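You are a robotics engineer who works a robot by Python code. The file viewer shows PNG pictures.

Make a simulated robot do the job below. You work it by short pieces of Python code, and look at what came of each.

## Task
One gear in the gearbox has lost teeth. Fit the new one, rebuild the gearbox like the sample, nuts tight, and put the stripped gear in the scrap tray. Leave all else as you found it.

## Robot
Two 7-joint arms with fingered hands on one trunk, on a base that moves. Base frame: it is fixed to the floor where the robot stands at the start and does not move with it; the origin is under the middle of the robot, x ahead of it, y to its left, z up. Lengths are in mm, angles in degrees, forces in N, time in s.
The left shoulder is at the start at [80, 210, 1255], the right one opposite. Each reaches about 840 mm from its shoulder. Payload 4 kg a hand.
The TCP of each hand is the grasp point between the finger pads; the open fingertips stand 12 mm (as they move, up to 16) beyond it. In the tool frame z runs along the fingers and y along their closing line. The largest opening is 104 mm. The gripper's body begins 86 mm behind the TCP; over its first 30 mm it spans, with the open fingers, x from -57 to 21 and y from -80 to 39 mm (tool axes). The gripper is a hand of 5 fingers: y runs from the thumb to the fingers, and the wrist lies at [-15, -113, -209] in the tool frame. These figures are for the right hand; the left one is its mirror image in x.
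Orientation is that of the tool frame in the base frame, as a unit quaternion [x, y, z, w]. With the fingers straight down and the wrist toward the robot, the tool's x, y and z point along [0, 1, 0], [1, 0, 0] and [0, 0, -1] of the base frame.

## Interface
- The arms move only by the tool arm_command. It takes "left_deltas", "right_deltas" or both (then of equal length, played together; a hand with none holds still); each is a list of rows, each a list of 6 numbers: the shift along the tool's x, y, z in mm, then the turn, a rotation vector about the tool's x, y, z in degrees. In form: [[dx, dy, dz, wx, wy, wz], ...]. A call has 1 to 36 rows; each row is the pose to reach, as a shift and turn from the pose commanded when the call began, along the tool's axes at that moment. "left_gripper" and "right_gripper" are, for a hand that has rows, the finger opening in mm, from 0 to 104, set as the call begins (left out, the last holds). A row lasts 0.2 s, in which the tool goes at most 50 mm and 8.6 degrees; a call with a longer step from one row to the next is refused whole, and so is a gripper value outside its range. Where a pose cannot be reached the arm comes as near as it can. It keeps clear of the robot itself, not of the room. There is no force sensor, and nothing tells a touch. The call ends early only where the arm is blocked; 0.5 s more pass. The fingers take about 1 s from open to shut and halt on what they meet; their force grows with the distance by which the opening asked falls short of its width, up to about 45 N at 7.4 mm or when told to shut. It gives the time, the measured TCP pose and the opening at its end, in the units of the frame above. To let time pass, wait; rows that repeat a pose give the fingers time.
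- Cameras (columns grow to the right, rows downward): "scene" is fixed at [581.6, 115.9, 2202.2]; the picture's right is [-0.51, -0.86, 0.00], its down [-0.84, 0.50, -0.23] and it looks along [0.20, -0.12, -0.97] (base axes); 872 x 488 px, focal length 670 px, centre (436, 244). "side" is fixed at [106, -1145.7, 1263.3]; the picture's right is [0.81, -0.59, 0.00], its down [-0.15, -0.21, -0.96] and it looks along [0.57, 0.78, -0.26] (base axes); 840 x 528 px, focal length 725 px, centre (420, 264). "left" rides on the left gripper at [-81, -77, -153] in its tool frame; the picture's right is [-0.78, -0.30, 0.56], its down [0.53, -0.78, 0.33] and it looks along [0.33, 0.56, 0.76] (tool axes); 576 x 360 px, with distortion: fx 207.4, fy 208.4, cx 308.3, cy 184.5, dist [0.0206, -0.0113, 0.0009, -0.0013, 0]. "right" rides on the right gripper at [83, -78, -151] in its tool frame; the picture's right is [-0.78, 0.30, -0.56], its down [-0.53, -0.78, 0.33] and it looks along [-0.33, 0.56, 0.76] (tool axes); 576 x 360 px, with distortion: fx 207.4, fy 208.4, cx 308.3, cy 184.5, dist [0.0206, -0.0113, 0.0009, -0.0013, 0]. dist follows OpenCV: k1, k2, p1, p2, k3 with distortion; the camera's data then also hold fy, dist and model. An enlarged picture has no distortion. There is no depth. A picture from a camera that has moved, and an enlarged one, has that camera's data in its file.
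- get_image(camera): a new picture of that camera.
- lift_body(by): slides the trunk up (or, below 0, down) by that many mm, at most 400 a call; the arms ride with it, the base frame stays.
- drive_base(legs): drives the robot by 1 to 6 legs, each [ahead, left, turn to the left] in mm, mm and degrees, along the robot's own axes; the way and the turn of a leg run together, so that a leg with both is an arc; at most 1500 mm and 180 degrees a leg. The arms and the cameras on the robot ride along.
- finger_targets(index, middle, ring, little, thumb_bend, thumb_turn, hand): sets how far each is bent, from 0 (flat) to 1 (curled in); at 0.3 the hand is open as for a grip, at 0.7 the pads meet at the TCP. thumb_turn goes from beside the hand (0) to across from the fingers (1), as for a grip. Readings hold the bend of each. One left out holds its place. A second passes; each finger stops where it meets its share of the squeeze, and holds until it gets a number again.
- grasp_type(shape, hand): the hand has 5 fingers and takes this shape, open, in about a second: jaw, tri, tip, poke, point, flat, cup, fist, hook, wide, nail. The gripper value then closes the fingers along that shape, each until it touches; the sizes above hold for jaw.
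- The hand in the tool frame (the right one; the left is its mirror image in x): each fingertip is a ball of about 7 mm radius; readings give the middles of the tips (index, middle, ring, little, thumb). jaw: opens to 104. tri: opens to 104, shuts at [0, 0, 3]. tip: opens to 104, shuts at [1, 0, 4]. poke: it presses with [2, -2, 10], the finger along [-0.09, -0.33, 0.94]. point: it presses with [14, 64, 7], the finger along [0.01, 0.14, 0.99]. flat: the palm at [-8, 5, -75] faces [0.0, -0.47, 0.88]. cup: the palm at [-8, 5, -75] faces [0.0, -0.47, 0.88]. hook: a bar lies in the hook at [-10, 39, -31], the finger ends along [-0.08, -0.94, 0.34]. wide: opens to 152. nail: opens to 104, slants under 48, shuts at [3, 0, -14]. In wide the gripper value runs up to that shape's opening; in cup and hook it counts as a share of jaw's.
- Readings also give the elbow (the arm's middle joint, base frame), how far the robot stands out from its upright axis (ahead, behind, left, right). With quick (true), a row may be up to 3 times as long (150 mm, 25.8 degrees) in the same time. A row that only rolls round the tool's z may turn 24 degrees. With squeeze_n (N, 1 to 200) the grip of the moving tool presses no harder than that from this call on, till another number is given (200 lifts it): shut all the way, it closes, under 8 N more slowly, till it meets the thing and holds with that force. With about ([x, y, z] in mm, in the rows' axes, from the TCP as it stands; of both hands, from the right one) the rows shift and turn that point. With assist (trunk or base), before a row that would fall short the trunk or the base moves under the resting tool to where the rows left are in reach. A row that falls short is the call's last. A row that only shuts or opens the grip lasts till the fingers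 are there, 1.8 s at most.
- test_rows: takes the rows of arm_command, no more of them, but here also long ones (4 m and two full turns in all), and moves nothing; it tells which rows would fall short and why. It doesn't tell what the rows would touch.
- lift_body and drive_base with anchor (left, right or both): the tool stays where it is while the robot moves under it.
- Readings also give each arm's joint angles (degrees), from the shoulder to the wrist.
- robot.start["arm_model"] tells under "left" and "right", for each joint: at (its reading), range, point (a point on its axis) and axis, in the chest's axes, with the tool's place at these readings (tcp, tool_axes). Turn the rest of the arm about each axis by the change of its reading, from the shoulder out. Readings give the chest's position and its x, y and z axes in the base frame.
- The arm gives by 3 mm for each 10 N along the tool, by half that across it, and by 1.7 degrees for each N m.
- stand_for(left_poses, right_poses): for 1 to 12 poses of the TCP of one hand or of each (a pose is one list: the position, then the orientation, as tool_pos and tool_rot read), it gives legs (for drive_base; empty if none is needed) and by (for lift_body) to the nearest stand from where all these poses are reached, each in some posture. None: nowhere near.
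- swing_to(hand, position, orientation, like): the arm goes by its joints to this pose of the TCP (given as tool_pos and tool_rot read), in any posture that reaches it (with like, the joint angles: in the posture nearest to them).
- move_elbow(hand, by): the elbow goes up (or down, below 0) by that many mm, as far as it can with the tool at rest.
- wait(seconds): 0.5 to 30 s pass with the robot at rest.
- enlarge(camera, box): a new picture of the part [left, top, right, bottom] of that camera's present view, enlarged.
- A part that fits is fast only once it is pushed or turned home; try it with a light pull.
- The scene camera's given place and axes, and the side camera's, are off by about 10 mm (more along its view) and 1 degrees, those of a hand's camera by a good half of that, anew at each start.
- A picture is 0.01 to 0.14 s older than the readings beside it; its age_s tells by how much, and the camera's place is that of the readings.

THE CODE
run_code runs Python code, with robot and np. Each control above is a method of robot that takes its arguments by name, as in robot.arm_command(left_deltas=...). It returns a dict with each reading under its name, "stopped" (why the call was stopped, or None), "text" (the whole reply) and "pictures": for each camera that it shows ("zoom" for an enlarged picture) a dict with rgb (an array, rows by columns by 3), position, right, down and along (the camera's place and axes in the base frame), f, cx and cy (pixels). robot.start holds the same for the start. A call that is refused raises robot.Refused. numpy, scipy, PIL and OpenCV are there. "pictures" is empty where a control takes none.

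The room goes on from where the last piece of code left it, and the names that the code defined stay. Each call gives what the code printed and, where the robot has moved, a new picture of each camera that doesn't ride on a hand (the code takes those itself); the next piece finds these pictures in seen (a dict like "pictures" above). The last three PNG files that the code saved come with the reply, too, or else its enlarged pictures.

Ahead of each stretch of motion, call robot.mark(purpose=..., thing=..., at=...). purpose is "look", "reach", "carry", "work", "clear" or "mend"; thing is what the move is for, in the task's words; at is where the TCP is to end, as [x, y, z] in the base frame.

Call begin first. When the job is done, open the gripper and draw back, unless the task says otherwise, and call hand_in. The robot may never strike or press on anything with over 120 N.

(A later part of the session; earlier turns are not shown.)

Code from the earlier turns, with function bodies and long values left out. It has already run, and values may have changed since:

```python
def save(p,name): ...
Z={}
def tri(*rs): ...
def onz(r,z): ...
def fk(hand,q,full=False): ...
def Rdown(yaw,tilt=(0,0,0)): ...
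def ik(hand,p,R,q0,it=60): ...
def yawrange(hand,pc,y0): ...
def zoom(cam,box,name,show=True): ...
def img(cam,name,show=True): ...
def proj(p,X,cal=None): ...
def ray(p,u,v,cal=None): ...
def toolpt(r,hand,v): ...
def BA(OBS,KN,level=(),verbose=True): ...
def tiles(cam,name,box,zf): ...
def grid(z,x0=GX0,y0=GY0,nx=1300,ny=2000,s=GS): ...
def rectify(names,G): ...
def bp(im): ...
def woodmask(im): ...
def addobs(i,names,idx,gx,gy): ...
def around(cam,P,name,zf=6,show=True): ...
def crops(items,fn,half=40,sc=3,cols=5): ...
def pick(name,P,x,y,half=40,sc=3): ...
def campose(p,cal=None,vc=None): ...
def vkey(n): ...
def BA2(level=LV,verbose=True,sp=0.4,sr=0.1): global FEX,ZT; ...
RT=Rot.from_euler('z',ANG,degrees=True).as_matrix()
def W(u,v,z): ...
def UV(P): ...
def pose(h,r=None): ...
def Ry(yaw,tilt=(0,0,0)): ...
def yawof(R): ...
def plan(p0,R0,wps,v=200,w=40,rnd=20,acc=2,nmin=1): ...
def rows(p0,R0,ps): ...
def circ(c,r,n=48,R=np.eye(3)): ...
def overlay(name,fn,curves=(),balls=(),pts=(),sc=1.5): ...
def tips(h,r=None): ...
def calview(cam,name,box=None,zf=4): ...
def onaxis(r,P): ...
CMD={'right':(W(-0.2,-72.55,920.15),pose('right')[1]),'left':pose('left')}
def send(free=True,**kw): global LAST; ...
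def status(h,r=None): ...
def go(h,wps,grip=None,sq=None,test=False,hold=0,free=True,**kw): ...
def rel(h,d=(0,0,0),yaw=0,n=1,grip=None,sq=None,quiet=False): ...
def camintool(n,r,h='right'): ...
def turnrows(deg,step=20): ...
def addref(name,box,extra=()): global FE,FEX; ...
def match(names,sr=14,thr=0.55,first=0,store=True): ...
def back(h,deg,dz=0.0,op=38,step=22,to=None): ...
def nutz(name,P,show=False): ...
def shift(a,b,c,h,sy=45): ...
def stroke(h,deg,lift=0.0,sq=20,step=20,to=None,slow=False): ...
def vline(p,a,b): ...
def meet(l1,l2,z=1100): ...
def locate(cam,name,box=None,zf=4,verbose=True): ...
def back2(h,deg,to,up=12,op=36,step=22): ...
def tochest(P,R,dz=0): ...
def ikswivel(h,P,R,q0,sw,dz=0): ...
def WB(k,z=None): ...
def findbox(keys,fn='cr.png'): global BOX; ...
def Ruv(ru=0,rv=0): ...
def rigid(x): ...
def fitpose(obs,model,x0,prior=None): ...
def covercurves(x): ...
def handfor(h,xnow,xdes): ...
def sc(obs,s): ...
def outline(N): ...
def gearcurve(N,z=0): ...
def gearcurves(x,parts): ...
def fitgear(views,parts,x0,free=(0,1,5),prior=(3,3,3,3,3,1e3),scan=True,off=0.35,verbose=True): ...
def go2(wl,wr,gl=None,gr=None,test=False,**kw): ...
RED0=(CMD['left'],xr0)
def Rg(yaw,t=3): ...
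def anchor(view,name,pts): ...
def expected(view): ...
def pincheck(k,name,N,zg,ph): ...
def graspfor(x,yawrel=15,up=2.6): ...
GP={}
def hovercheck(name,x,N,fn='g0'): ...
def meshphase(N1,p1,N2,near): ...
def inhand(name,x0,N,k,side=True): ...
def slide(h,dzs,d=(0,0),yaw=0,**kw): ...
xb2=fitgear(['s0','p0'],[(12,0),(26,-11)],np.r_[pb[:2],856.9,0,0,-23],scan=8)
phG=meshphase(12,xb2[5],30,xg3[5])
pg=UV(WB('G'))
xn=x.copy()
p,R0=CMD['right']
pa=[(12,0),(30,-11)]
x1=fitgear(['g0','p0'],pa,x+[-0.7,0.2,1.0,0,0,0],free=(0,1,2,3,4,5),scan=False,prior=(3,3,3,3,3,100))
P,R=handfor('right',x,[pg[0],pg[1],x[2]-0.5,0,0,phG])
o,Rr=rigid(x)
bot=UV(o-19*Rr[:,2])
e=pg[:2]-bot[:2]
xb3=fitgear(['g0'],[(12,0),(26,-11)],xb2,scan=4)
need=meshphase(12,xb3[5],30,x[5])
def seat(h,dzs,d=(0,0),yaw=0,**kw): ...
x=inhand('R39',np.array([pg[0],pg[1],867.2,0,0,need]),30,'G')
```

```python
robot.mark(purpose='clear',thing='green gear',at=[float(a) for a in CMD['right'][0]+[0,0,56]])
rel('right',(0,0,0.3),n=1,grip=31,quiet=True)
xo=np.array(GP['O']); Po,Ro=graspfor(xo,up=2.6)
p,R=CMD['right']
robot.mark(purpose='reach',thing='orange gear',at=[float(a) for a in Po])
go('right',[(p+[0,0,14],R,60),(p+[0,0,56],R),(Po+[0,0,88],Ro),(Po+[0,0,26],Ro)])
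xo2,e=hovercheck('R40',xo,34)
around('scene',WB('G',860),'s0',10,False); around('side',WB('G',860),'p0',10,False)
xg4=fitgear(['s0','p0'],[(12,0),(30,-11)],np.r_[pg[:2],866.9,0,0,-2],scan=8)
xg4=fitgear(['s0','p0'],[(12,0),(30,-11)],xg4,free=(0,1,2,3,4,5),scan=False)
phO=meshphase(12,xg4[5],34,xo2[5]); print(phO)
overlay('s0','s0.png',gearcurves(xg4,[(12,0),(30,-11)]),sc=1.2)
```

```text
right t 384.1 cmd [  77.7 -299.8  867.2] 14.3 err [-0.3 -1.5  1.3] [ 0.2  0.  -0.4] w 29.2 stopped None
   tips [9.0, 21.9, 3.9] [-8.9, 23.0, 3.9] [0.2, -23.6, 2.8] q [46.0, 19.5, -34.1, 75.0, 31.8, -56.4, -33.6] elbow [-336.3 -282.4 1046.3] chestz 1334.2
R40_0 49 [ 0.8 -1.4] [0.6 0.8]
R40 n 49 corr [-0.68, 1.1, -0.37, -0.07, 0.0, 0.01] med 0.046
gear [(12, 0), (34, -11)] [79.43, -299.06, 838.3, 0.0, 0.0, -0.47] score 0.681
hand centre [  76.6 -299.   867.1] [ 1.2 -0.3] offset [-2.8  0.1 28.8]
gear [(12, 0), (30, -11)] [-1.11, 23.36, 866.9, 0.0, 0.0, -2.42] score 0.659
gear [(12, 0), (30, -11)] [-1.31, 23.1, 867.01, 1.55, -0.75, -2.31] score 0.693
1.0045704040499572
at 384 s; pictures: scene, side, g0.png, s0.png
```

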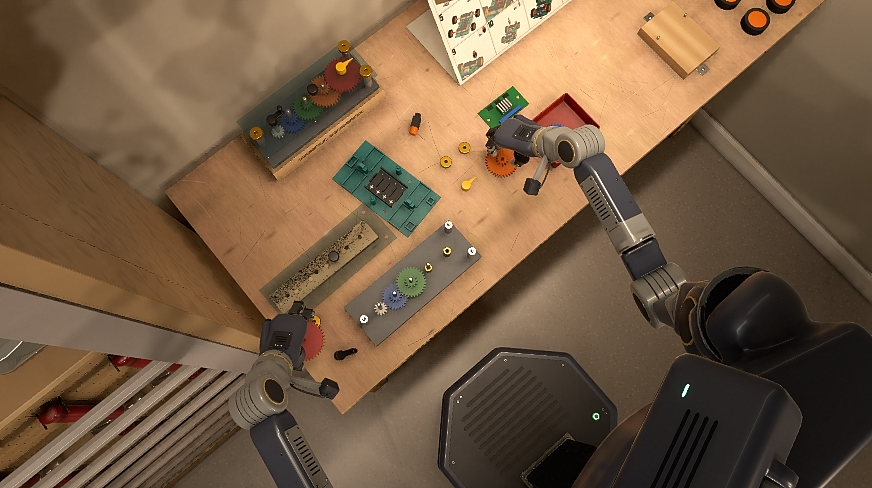

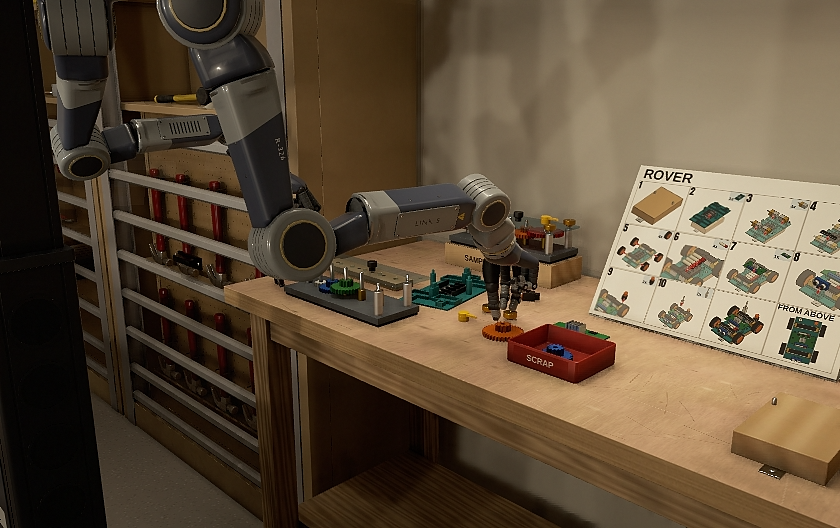

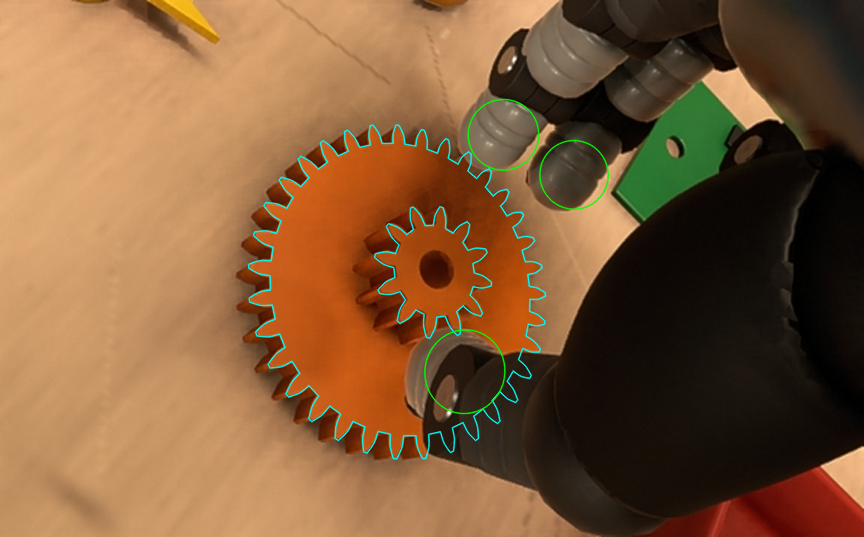

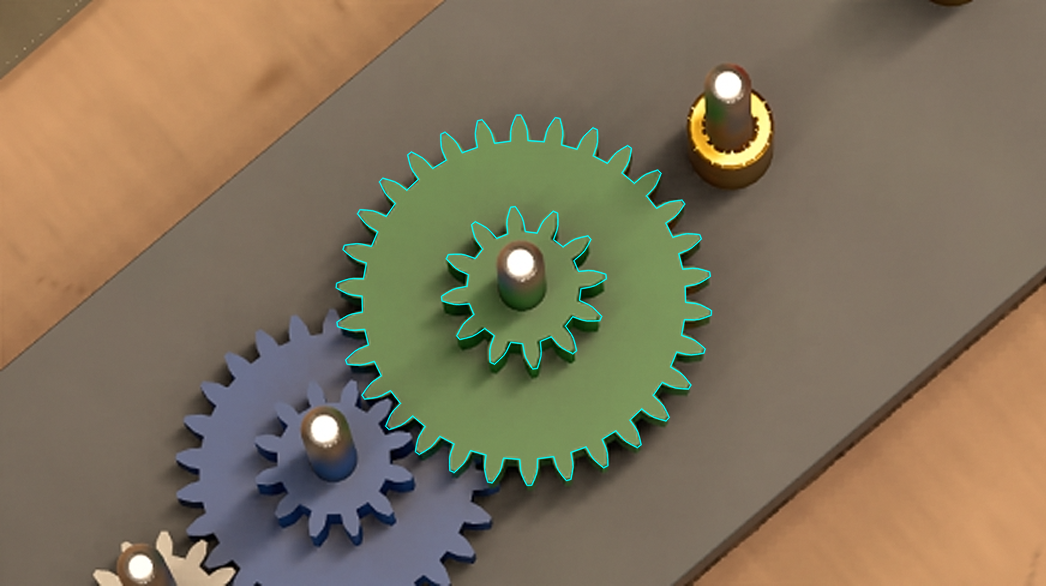

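```python
slide('right',[-8,-18,-25,-27.4],d=(2.6,-0.1))
rel('right',(0,0,0),n=2,grip=20.5,sq=20)
po=UV(WB('O'))
robot.mark(purpose='carry',thing='orange gear onto its pin',at=[float(a) for a in W(po[0]-1.5,po[1],880)])
slide('right',[3,9,18,24])
locate('right','R41',box=[0,0,420,360]); around('right',W(*xo2[:2],862),'g0',3.2,False); Z['g0']['view']='R41'
around('side',W(*xo2[:2],850),'p0',10,False)
pa=[(12,0),(34,-11)]
x=fitgear(['g0'],pa,np.r_[xo2[:2],862.0,0,0,xo2[5]],scan=8)
x=fitgear(['g0','p0'],pa,x,free=(0,1,2,3,4,5),scan=False,prior=(3,3,1.5,3,3,100)); print(expected('R41'))
overlay('g0','g0.png',gearcurves(x,pa),tips('right'),sc=1.5); overlay('p0','p0.png',gearcurves(x,pa+[(34,-19)]),sc=1.3)
```

```text
right t 386.1 cmd [  80.3 -299.9  839.8] 14.3 err [-1.7 -0.6  0.3] [0.1 0.2 0.2] w 31.1 stopped None
   tips [9.0, 21.9, 3.9] [-8.9, 23.0, 3.9] [-0.4, -23.5, 2.4] q [44.8, 19.9, -34.1, 69.2, 33.6, -51.8, -36.4] elbow [-334.8 -283.9 1047.9] chestz 1334.3
right t 387.2 cmd [  80.3 -299.9  839.8] 14.3 err [-1.8 -0.5 -0. ] [0.1 0.2 0.2] w 21.3 stopped None
   tips [9.1, 15.4, 3.6] [-8.1, 15.2, 3.2] [-0.5, -17.4, 1.9] q [44.8, 19.8, -34.1, 69.2, 33.6, -51.8, -36.5] elbow [-332.9 -279.  1046.7] chestz 1334.2
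right t 388.5 cmd [  80.3 -299.9  863.8] 14.3 err [-2.7  1.6 -0.3] [0.1 0.2 0.2] w 19.5 stopped None
   tips [9.4, 15.2, 3.4] [-8.6, 16.1, 4.2] [-0.6, -21.3, 2.2] q [45.1, 19.8, -33.8, 73.6, 32.2, -55.6, -34.2] elbow [-332.9 -279.  1046.7] chestz 1334.2
R41_0 47 [ 0.1 -2. ] [0.7 0.5]
R41 n 47 corr [-1.14, 0.07, 0.36, -0.08, 0.12, 0.08] med 0.071
gear [(12, 0), (34, -11)] [75.96, -297.13, 862.0, 0.0, 0.0, -0.23] score 0.597
gear [(12, 0), (34, -11)] [76.36, -297.65, 861.26, 1.75, 0.14, 0.11] score 0.515
(array([  78.5, -297.4,  862.1]), array([ 1.1, -0.2]))
at 388 s; pictures: scene, side, g0.png, p0.png
```

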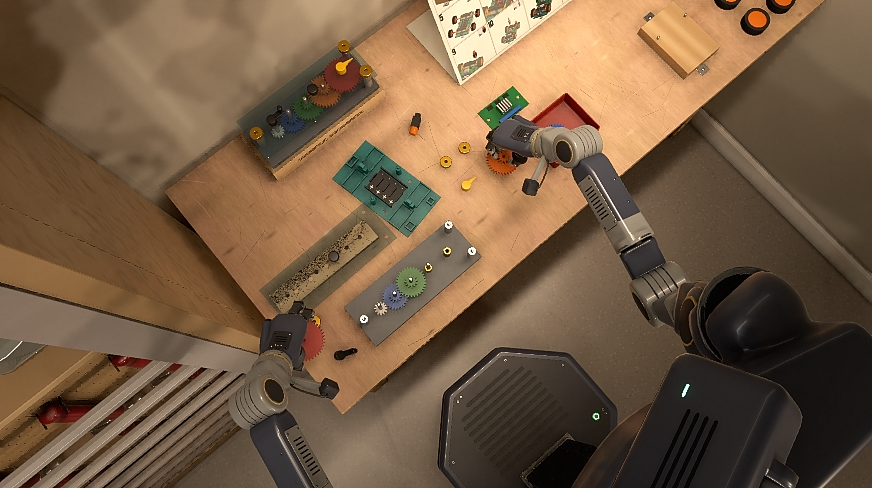

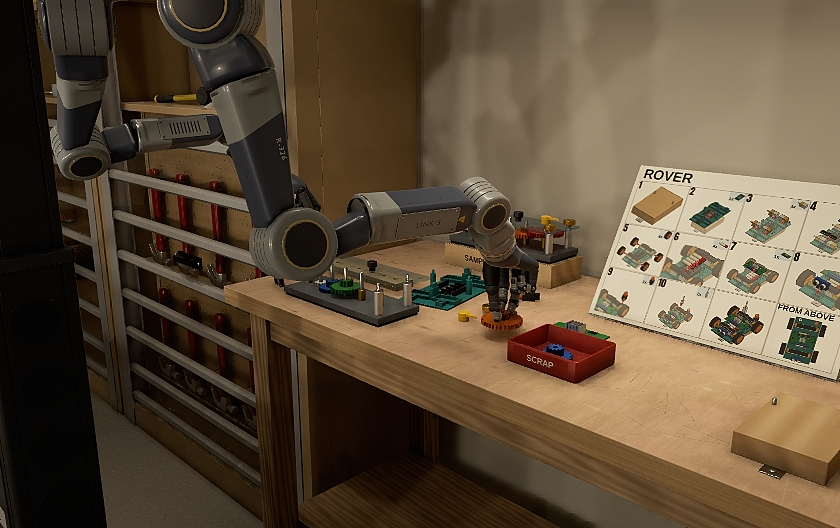

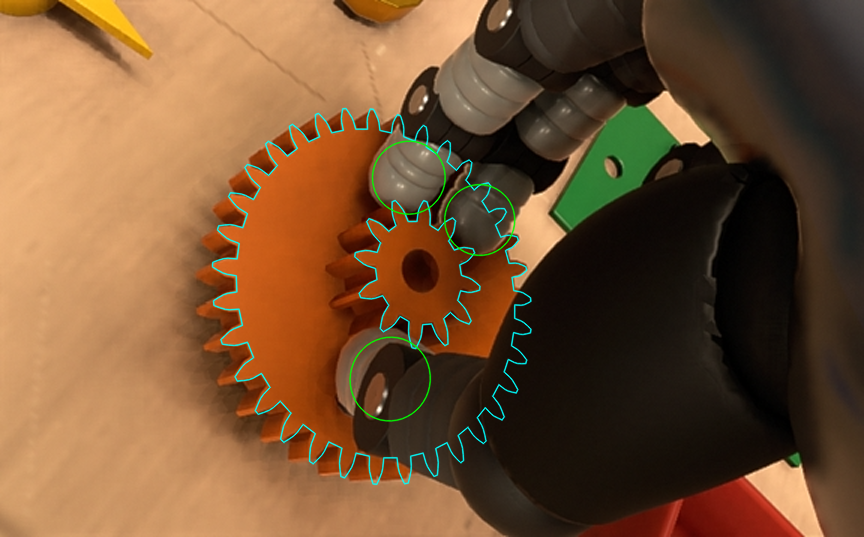

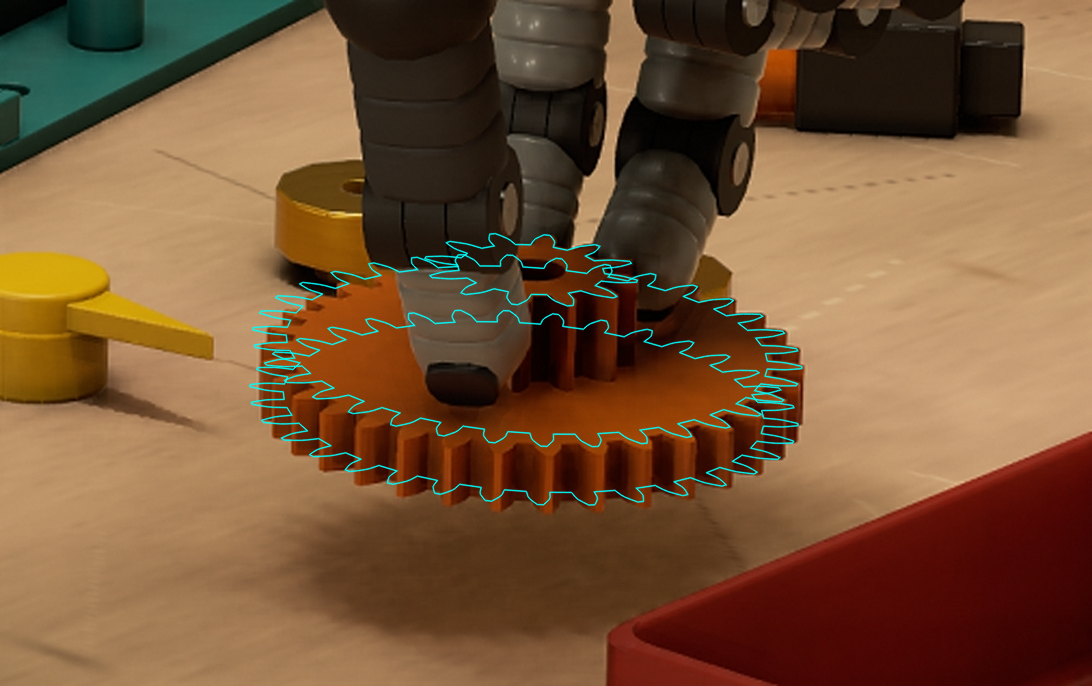

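```python
x=fitgear(['g0','p0'],pa,[77.2,-298,860.2,1.0,0,0],free=(0,1,2,3,4,5),scan=False,prior=(3,3,3,3,3,100))
xn=x.copy(); xn[3:5]*=0.7
P,R=handfor('right',xn,[po[0],po[1],914.5,0,0,phO]); p,R0=CMD['right']
go('right',[(p+[0,0,72],R0),(P+[0,0,19],R),(P,R,60)])
x=inhand('R42',np.array([po[0],po[1],914.5,0,0,phO]),34,'O')
```

```text
gear [(12, 0), (34, -11)] [77.19, -297.78, 859.53, 1.5, -0.79, 0.49] score 0.581
right t 391.8 cmd [  1.9 -24.9 918.5] 14.8 err [-1.4 -1.1 -1.2] [-0.   0.2 -0. ] w 19.6 stopped None
   tips [9.4, 15.2, 3.4] [-8.6, 16.1, 4.2] [-0.6, -21.3, 2.2] q [16.4, 11.1, -51.0, 96.0, -6.1, -66.6, 22.3] elbow [-343.8 -241.2 1038.7] chestz 1335.0
R42_0 137 [-1.8 -3.5] [0.7 0.9]
R42 n 137 corr [-0.47, -0.92, -1.61, 0.04, 0.03, 0.05] med 0.053
gear [(12, 0), (34, -11)] [-0.19, -24.41, 914.48, 0.76, -0.76, 0.6] score 0.53
bore bottom [  0.1 -24.2 895.5] pin [ -0.9 -22.5 892. ] hand centre (array([  2. , -24.3, 915.9]), array([-0. ,  0.3]))
at 392 s; pictures: scene, side, g0.png, p0.png
```

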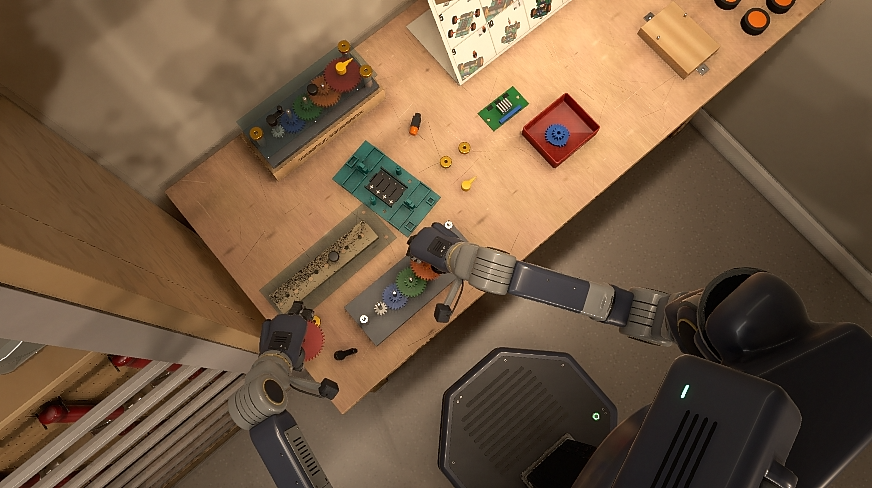

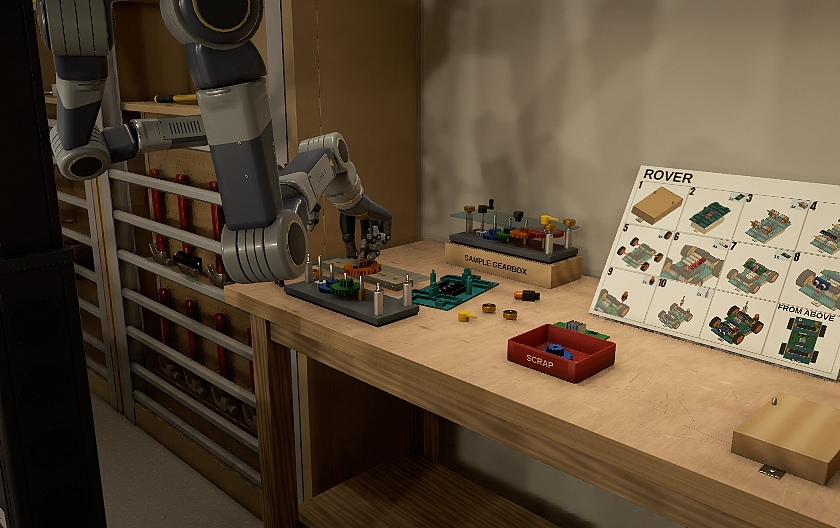

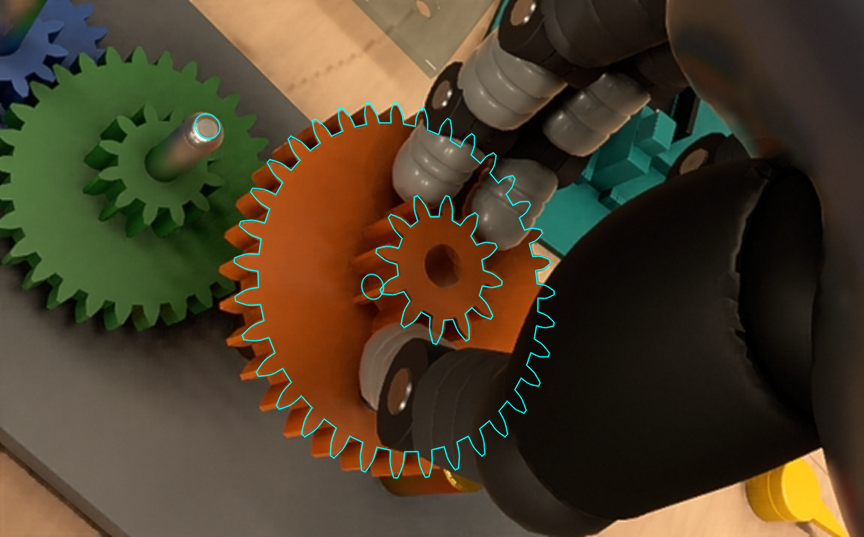

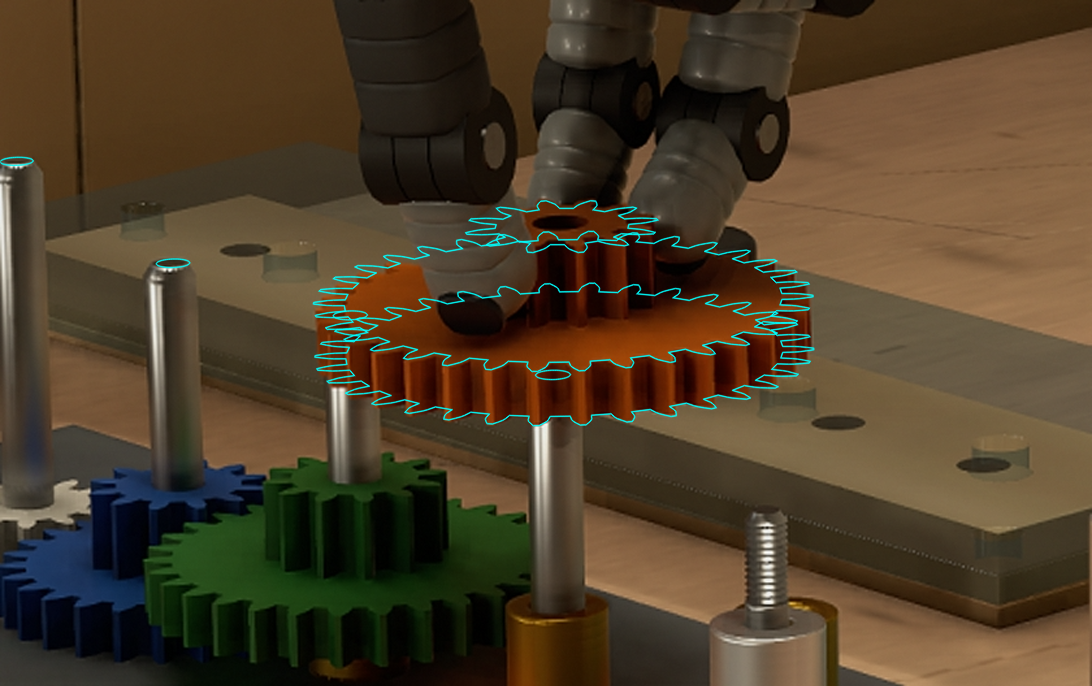

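```python
P,R=handfor('right',x,[po[0],po[1],x[2]-1.2,0,0,phO])
go('right',[(P,R)],free=False)
x=inhand('R43',np.array([po[0],po[1],x[2]-1.2,0,0,phO]),34,'O')
o,Rr=rigid(x); bot=UV(o-19*Rr[:,2]); e=po[:2]-bot[:2]; print('e',e)
if np.linalg.norm(e)<0.75:
    D=887.0-x[2]
    slide('right',[-2,-4.5,-8,-14,D+6,D+2,D])
    x=inhand('R44',np.array([po[0],po[1],887.0,0,0,phO]),34,'O')
    xg5=fitgear(['g0'],[(12,0),(30,-11)],xg4,scan=4); need=meshphase(12,xg5[5],34,x[5]); print(need)
```

```text
right t 392.5 cmd [  1.3 -22.9 917.3] 15.3 err [-0.8  0.1 -1. ] [-0.2  0.   0.4] w 19.6 stopped None
   tips [9.4, 15.2, 3.4] [-8.6, 16.1, 4.2] [-0.6, -21.3, 2.2] q [15.7, 12.2, -51.2, 95.5, -5.5, -67.6, 22.1] elbow [-340.1 -240.3 1036.4] chestz 1335.0
R43_0 137 [-2.1 -2.1] [0.6 0.6]
R43 n 137 corr [-0.46, -0.77, -0.93, -0.04, 0.01, -0.03] med 0.047
gear [(12, 0), (34, -11)] [0.39, -22.43, 913.47, -0.78, 0.18, 1.24] score 0.55
bore bottom [  0.3 -22.7 894.5] pin [ -0.9 -22.5 892. ] hand centre (array([  2. , -22.1, 915.7]), array([-0.8,  0.9]))
e [-1.2  0.1]
at 393 s; pictures: scene, side, g0.png, p0.png
```

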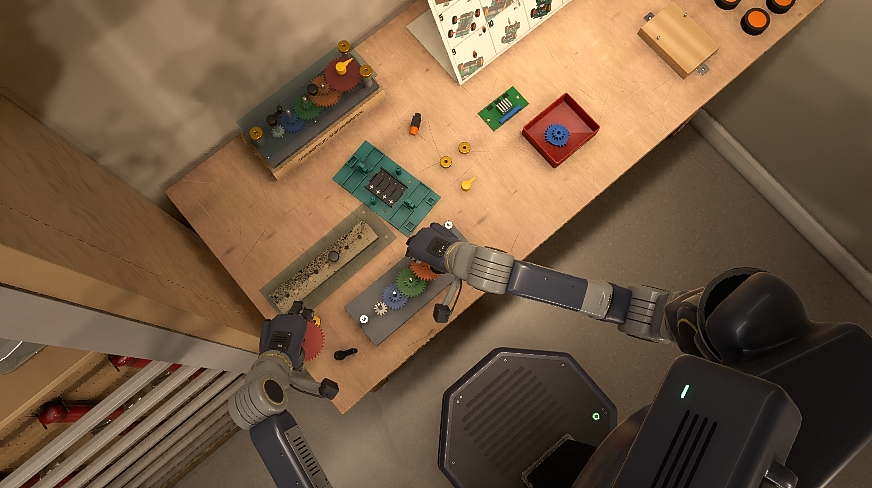

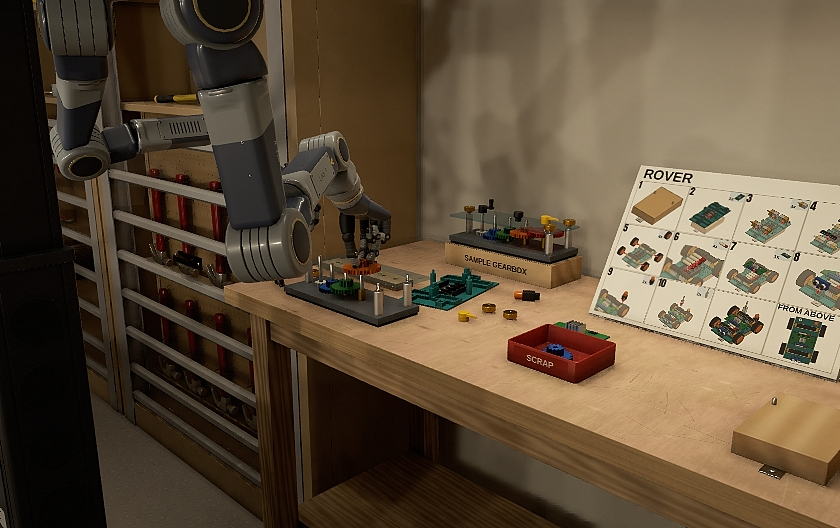

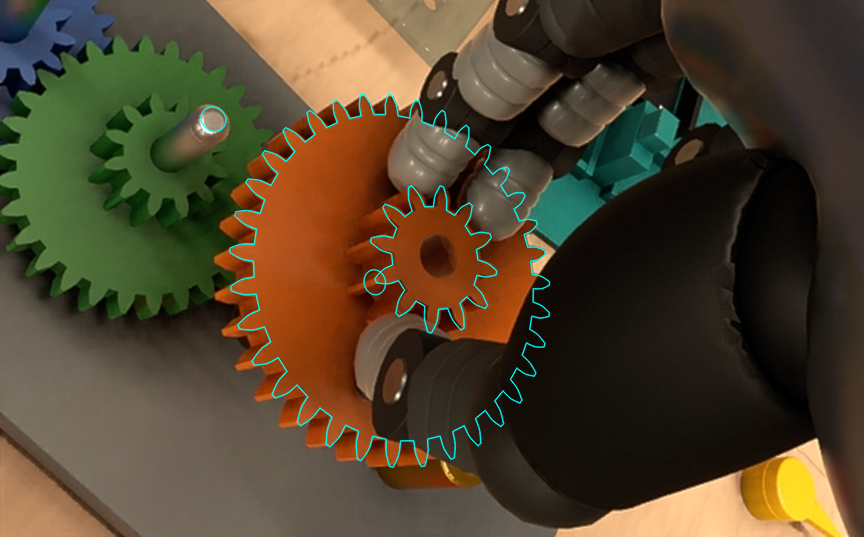

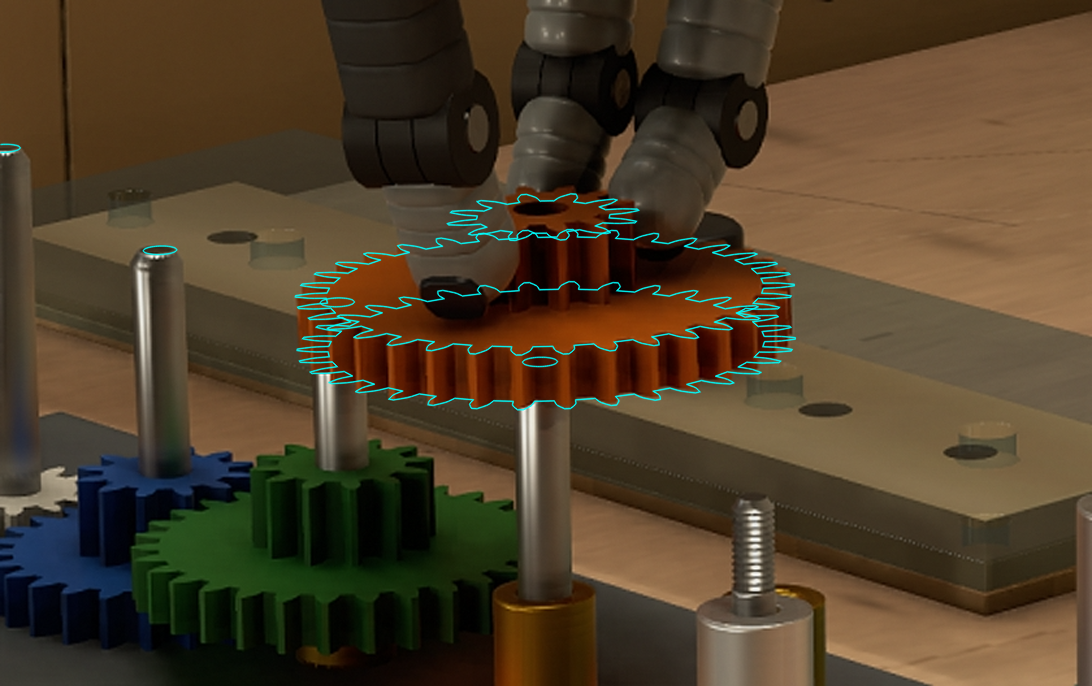

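```python
D=887.3-(x[2]+0.8)
seat('right',[-1.5,-4,-7.5,-13,D+6,D+2,D],d=(-0.6,0))
x=inhand('R44',np.array([po[0],po[1],887.3,0,0,phO]),34,'O')
xg5=fitgear(['g0'],[(12,0),(30,-11)],xg4,scan=4); need=meshphase(12,xg5[5],34,x[5]); print(need)
```

```text
right t 394.3 cmd [  0.7 -22.9 890.3] 15.3 err [-1.1 -0.5 -0.5] [-0.   0.   0.4] w 19.6 stopped None
   tips [9.4, 15.2, 3.4] [-8.6, 16.1, 4.2] [-0.6, -21.3, 2.2] q [16.0, 10.3, -51.1, 91.5, -6.9, -62.4, 22.3] elbow [-349.6 -238.1 1038.1] chestz 1335.0
R44_0 116 [-1.6 -1. ] [0.8 0.7]
R44 n 116 corr [0.58, -0.76, -0.81, 0.04, 0.03, -0.04] med 0.043
gear [(12, 0), (34, -11)] [-0.53, -21.53, 887.12, -0.19, 0.06, 1.44] score 0.556
bore bottom [ -0.6 -21.6 868.1] pin [ -0.9 -22.5 892. ] hand centre (array([  1.6, -21.4, 888.5]), array([-0.7,  0.9]))
gear [(12, 0), (30, -11)] [-1.33, 23.06, 867.01, 1.55, -0.75, -1.93] score 0.604
0.868050535368198
at 394 s; pictures: scene, side, g0.png, p0.png
```

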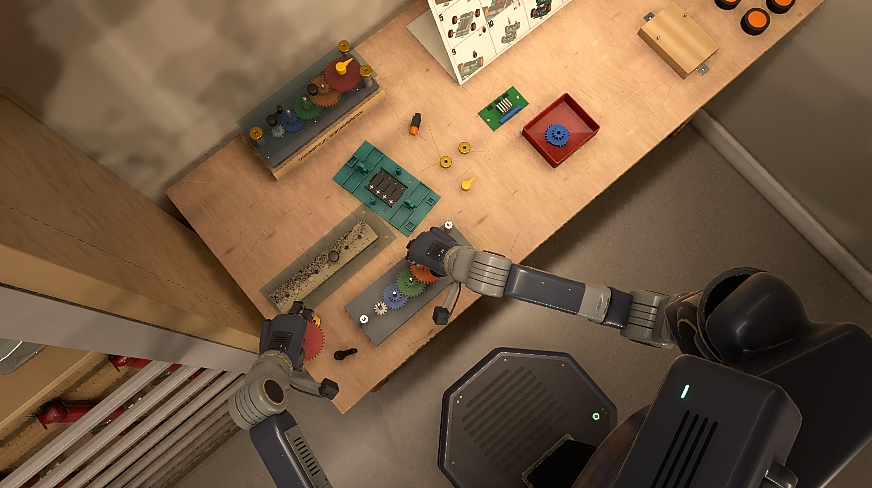

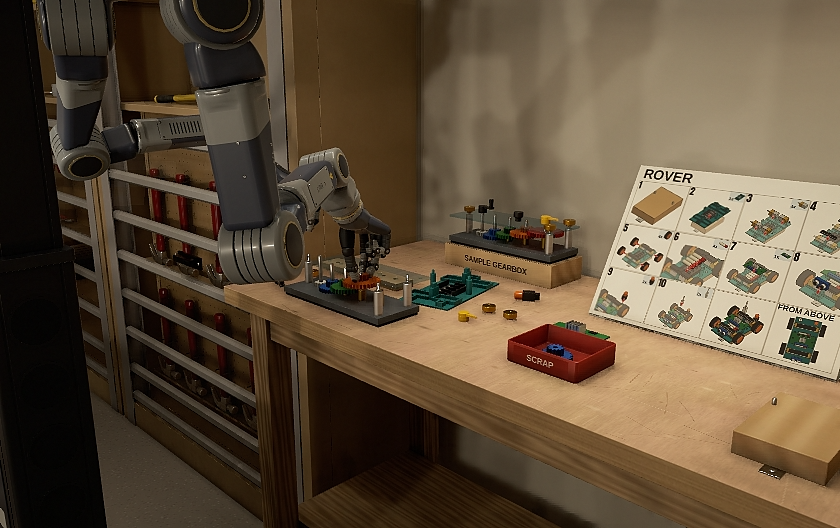

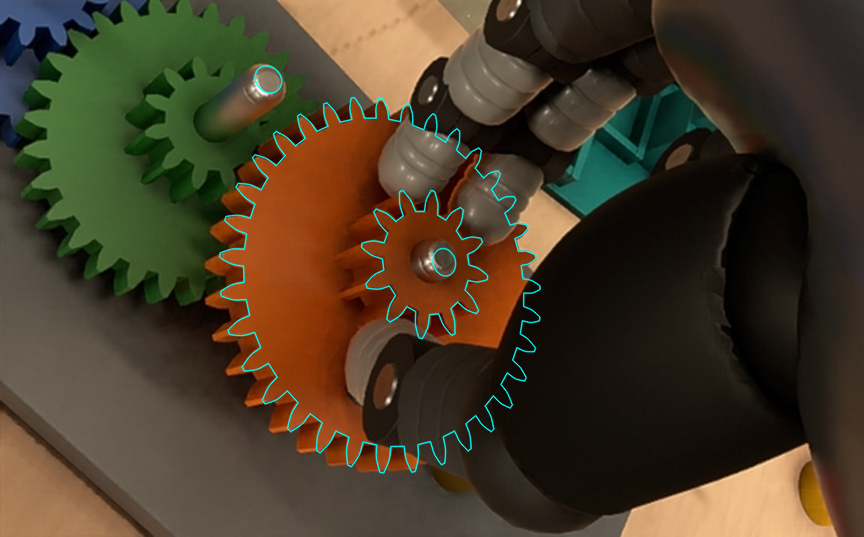

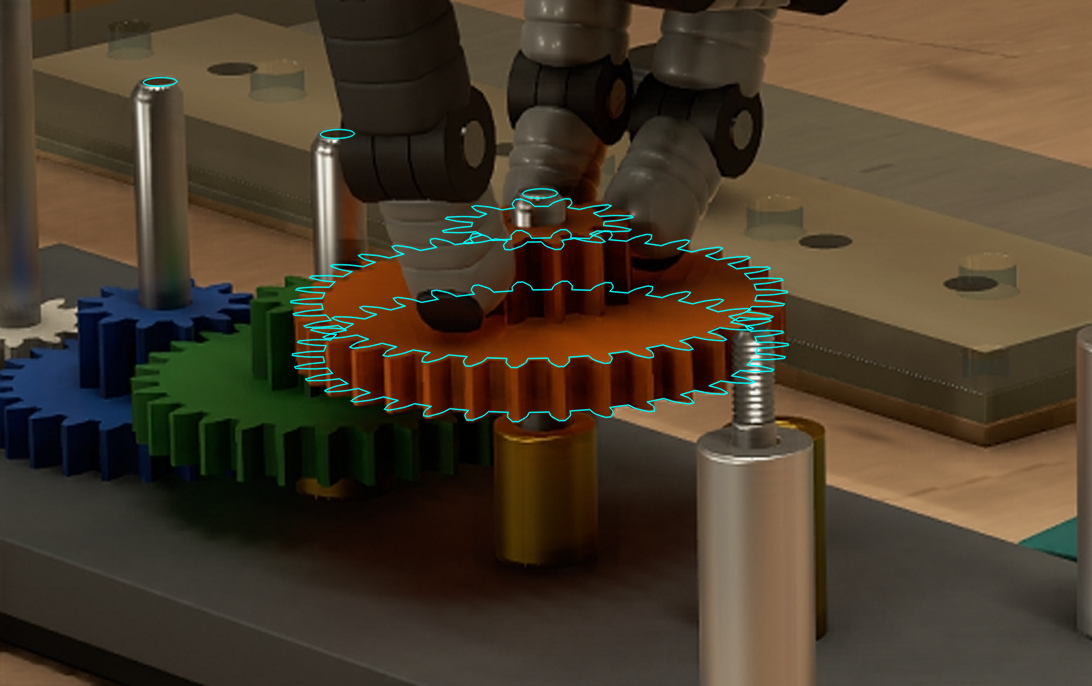

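```python
seat('right',[-0.2,-1.5,-3.5,-6,-8.5,-9.9],d=(-0.4,-1.1),yaw=need-x[5])
x=inhand('R45',np.array([po[0],po[1],877.2,0,0,need]),34,'O')
```

```text
right t 395.9 cmd [  0.3 -24.  880.4] 14.7 err [-1.  -0.3 -0.8] [-0.2  0.   0.2] w 19.6 stopped None
   tips [9.4, 15.2, 3.4] [-8.6, 16.1, 4.2] [-0.6, -21.3, 2.2] q [15.9, 9.6, -50.9, 90.2, -8.1, -61.0, 23.3] elbow [-352.3 -234.2 1036.2] chestz 1335.0
R45_0 100 [-1.4 -2.9] [1.1 0.9]
R45 n 100 corr [-0.6, -0.58, -0.66, 0.05, 0.08, 0.0] med 0.042
gear [(12, 0), (34, -11)] [-1.63, -23.9, 876.89, 0.28, -0.26, 0.15] score 0.563
bore bottom [ -1.5 -23.8 857.9] pin [ -0.9 -22.5 892. ] hand centre (array([  0.5, -23.3, 878.7]), array([-0.9,  1. ]))
at 396 s; pictures: scene, side, g0.png, p0.png
```

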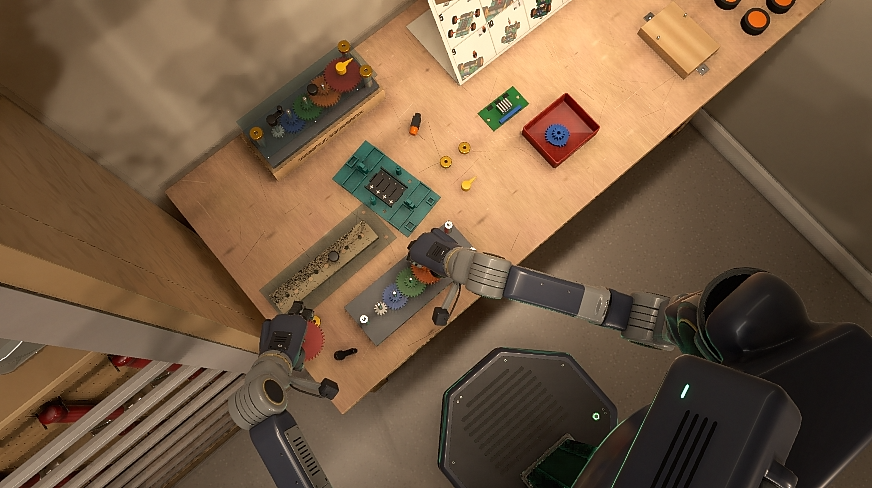

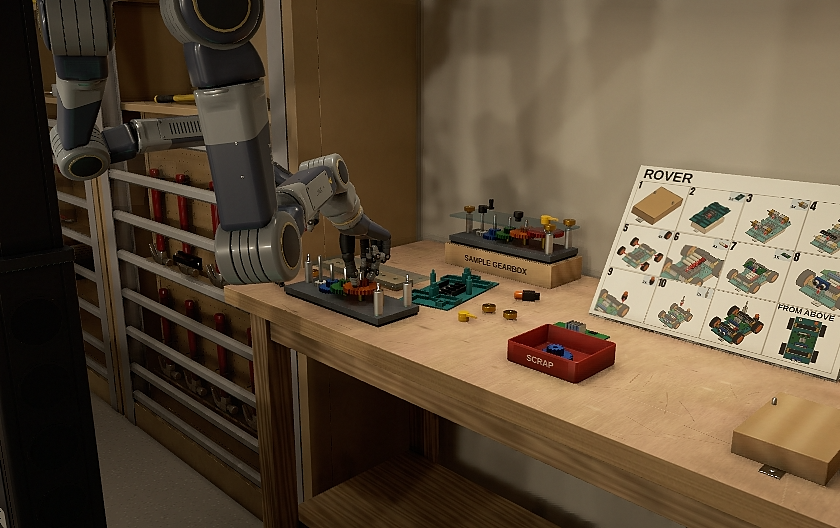

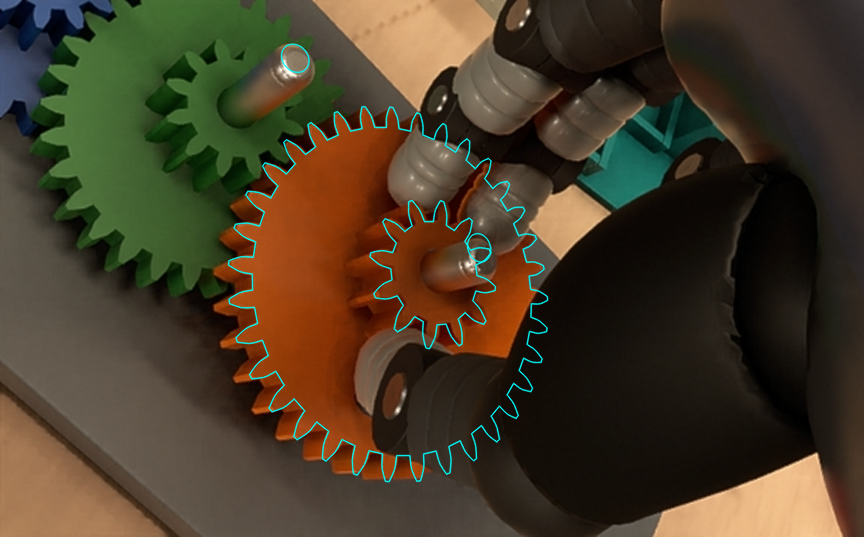

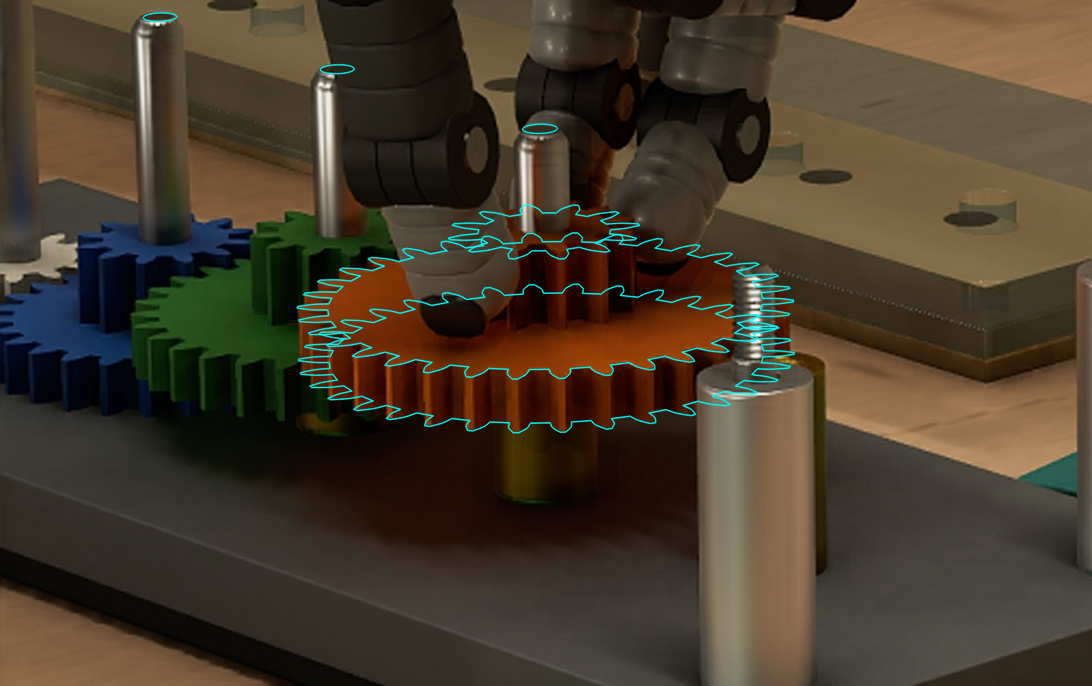

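```python
robot.mark(purpose='clear',thing='orange gear',at=[float(a) for a in W(60,-320,985)])
rel('right',(0.4,0.8,0.3),n=1,grip=32,quiet=True)
xo3=inhand('R46',np.array([po[0],po[1],876.9,0,0,x[5]]),34,'O')
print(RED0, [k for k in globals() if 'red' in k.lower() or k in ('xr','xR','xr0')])
status('left')
around('scene',W(35,255,930),'s0',8,True); around('left',CMD['left'][0],'l0',2.5,True)
```

```text
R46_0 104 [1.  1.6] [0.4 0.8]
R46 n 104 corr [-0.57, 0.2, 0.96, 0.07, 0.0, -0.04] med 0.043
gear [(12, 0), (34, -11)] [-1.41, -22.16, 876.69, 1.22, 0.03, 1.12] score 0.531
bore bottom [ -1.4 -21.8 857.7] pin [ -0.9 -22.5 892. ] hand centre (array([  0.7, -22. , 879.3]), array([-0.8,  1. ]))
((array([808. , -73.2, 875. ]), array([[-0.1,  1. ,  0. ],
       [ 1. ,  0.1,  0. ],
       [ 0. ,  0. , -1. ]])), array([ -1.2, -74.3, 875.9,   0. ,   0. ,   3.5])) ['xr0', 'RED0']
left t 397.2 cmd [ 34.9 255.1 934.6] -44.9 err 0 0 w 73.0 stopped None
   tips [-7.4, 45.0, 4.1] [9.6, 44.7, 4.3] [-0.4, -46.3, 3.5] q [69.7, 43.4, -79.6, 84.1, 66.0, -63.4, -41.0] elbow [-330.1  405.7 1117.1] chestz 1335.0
at 397 s; pictures: scene, side, p0.png, s0.png, l0.png
```

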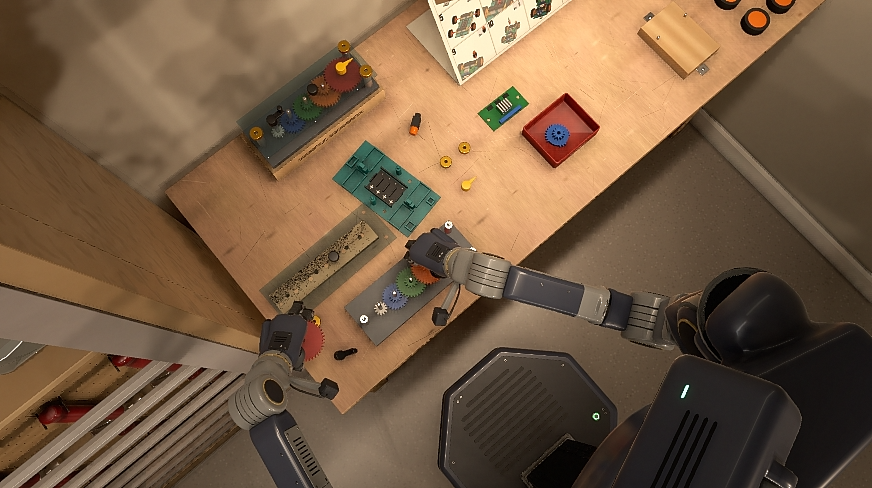

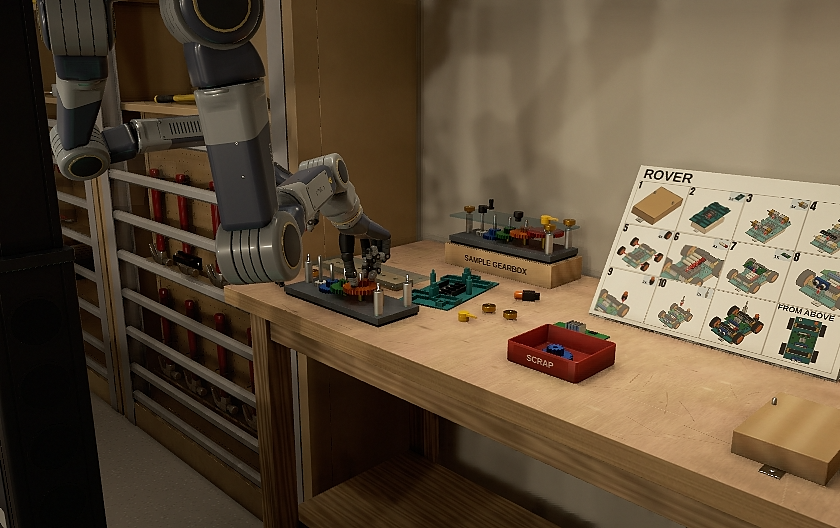

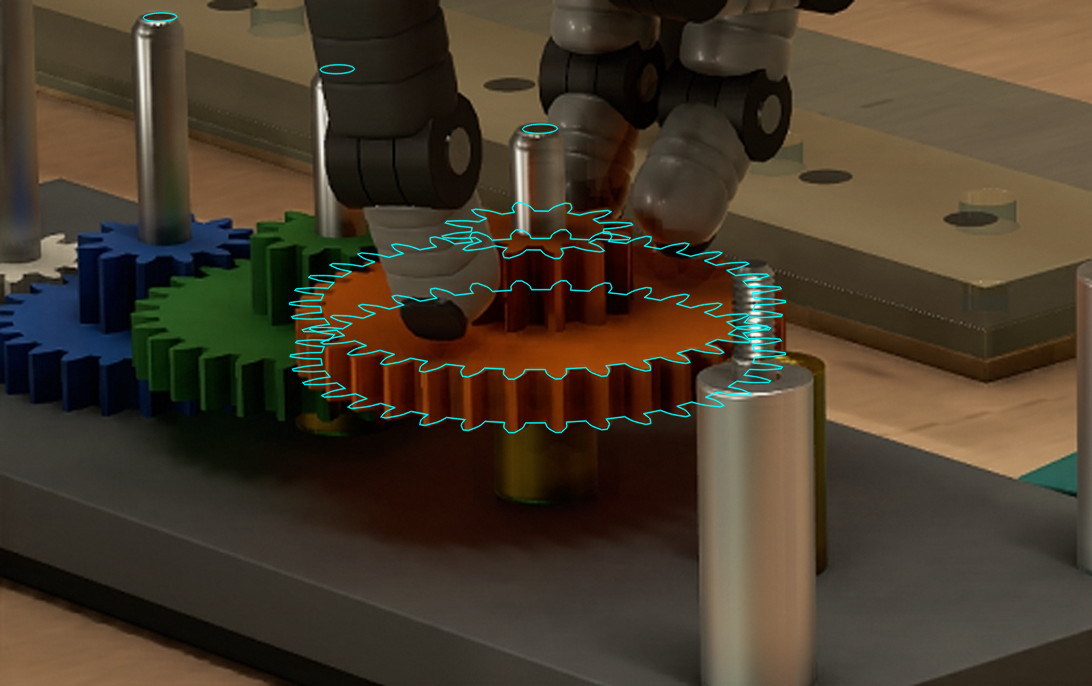

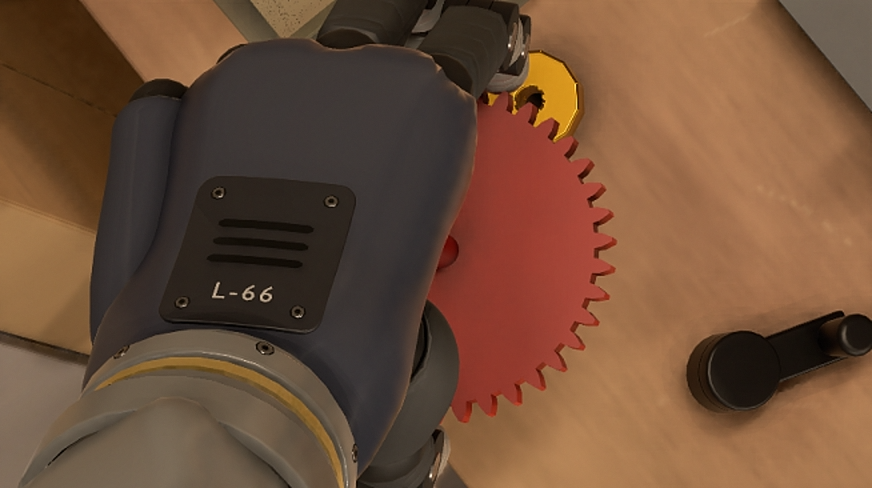

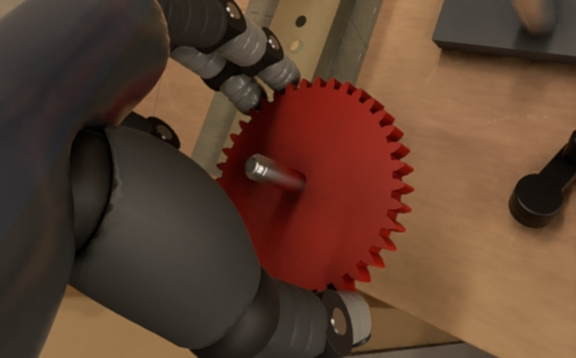

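```python
p,R=CMD['right']; pl_,Rl=CMD['left']
robot.mark(purpose='carry',thing='red gear and output shaft into the sleeve',at=[float(a) for a in W(-0.4,-72.9,875)])
wr=[(p+[0,0,14],R,60),(p+[0,0,52],R),(W(60,-330,985),Ry(10))]
wl=[(pl_+[0,0,20],Rl,40),(W(25,215,972),Ry(-35),60),(W(5,110,970),Ry(-12))]
if go2(wl,wr,test=True): go2(wl,wr)
around('scene',WB('R',868),'s0',12,True)
around('side',WB('R',868),'p0',10,True)
findbox(['G','O','SB','SC'])
```

```text
12 every row is in reach
left fingertips at the last pose, as now bent (base frame): [[830.0, 98.0, 966.0], [832.0, 115.0, 966.0], [782.0, 134.0, 1028.0], [780.0, 145.0, 1034.0], [740.0, 111.0, 967.0]]
right fingertips at the last pose, as now bent (base frame): [[925.0, -302.0, 981.0], [930.0, -318.0, 981.0], [907.0, -344.0, 1041.0], [910.0, -354.0, 1047.0], [882.0, -326.0, 982.0]]
left t 400.8 cmd [  4.7 109.7 970. ] -12.1 err [-1.  -1.4 -0.1] [ 0.2 -0.1 -0.1] w 70.3 stopped None
   tips [-8.0, 36.7, 3.3] [9.6, 44.7, 4.3] [0.0, -42.0, 2.7] q [53.3, 28.5, -83.4, 107.2, 13.1, -75.0, 26.9] elbow [-315.5  330.1 1071.9] chestz 1335.1
right t 400.8 cmd [  60.1 -329.6  984.9] 10.0 err [ 0.5  1.8 -0.2] [ 0.1 -0.2  0.1] w 30.9 stopped None
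   tips [8.1, 23.1, 4.4] [-8.6, 22.7, 3.6] [-0.4, -25.1, 2.6] q [46.9, 26.5, -30.4, 90.6, 28.6, -78.7, -22.1] elbow [-311. -306. 1060.] chestz 1335.1
G [ -1.4  23.1 892. ] 224
O [ -1.6 -22.2 892. ] 217
SB [ -37.7 -108.9  897.3] 542
SC [  31.1 -110.   897.3] 298
BOX [-1.51, -0.02, -0.39] res [0.09, -0.14, -0.1, -0.77, -0.55, 0.14, 2.65, 0.7]
at 401 s; pictures: scene, side, s0.png, p0.png, cr.png
```

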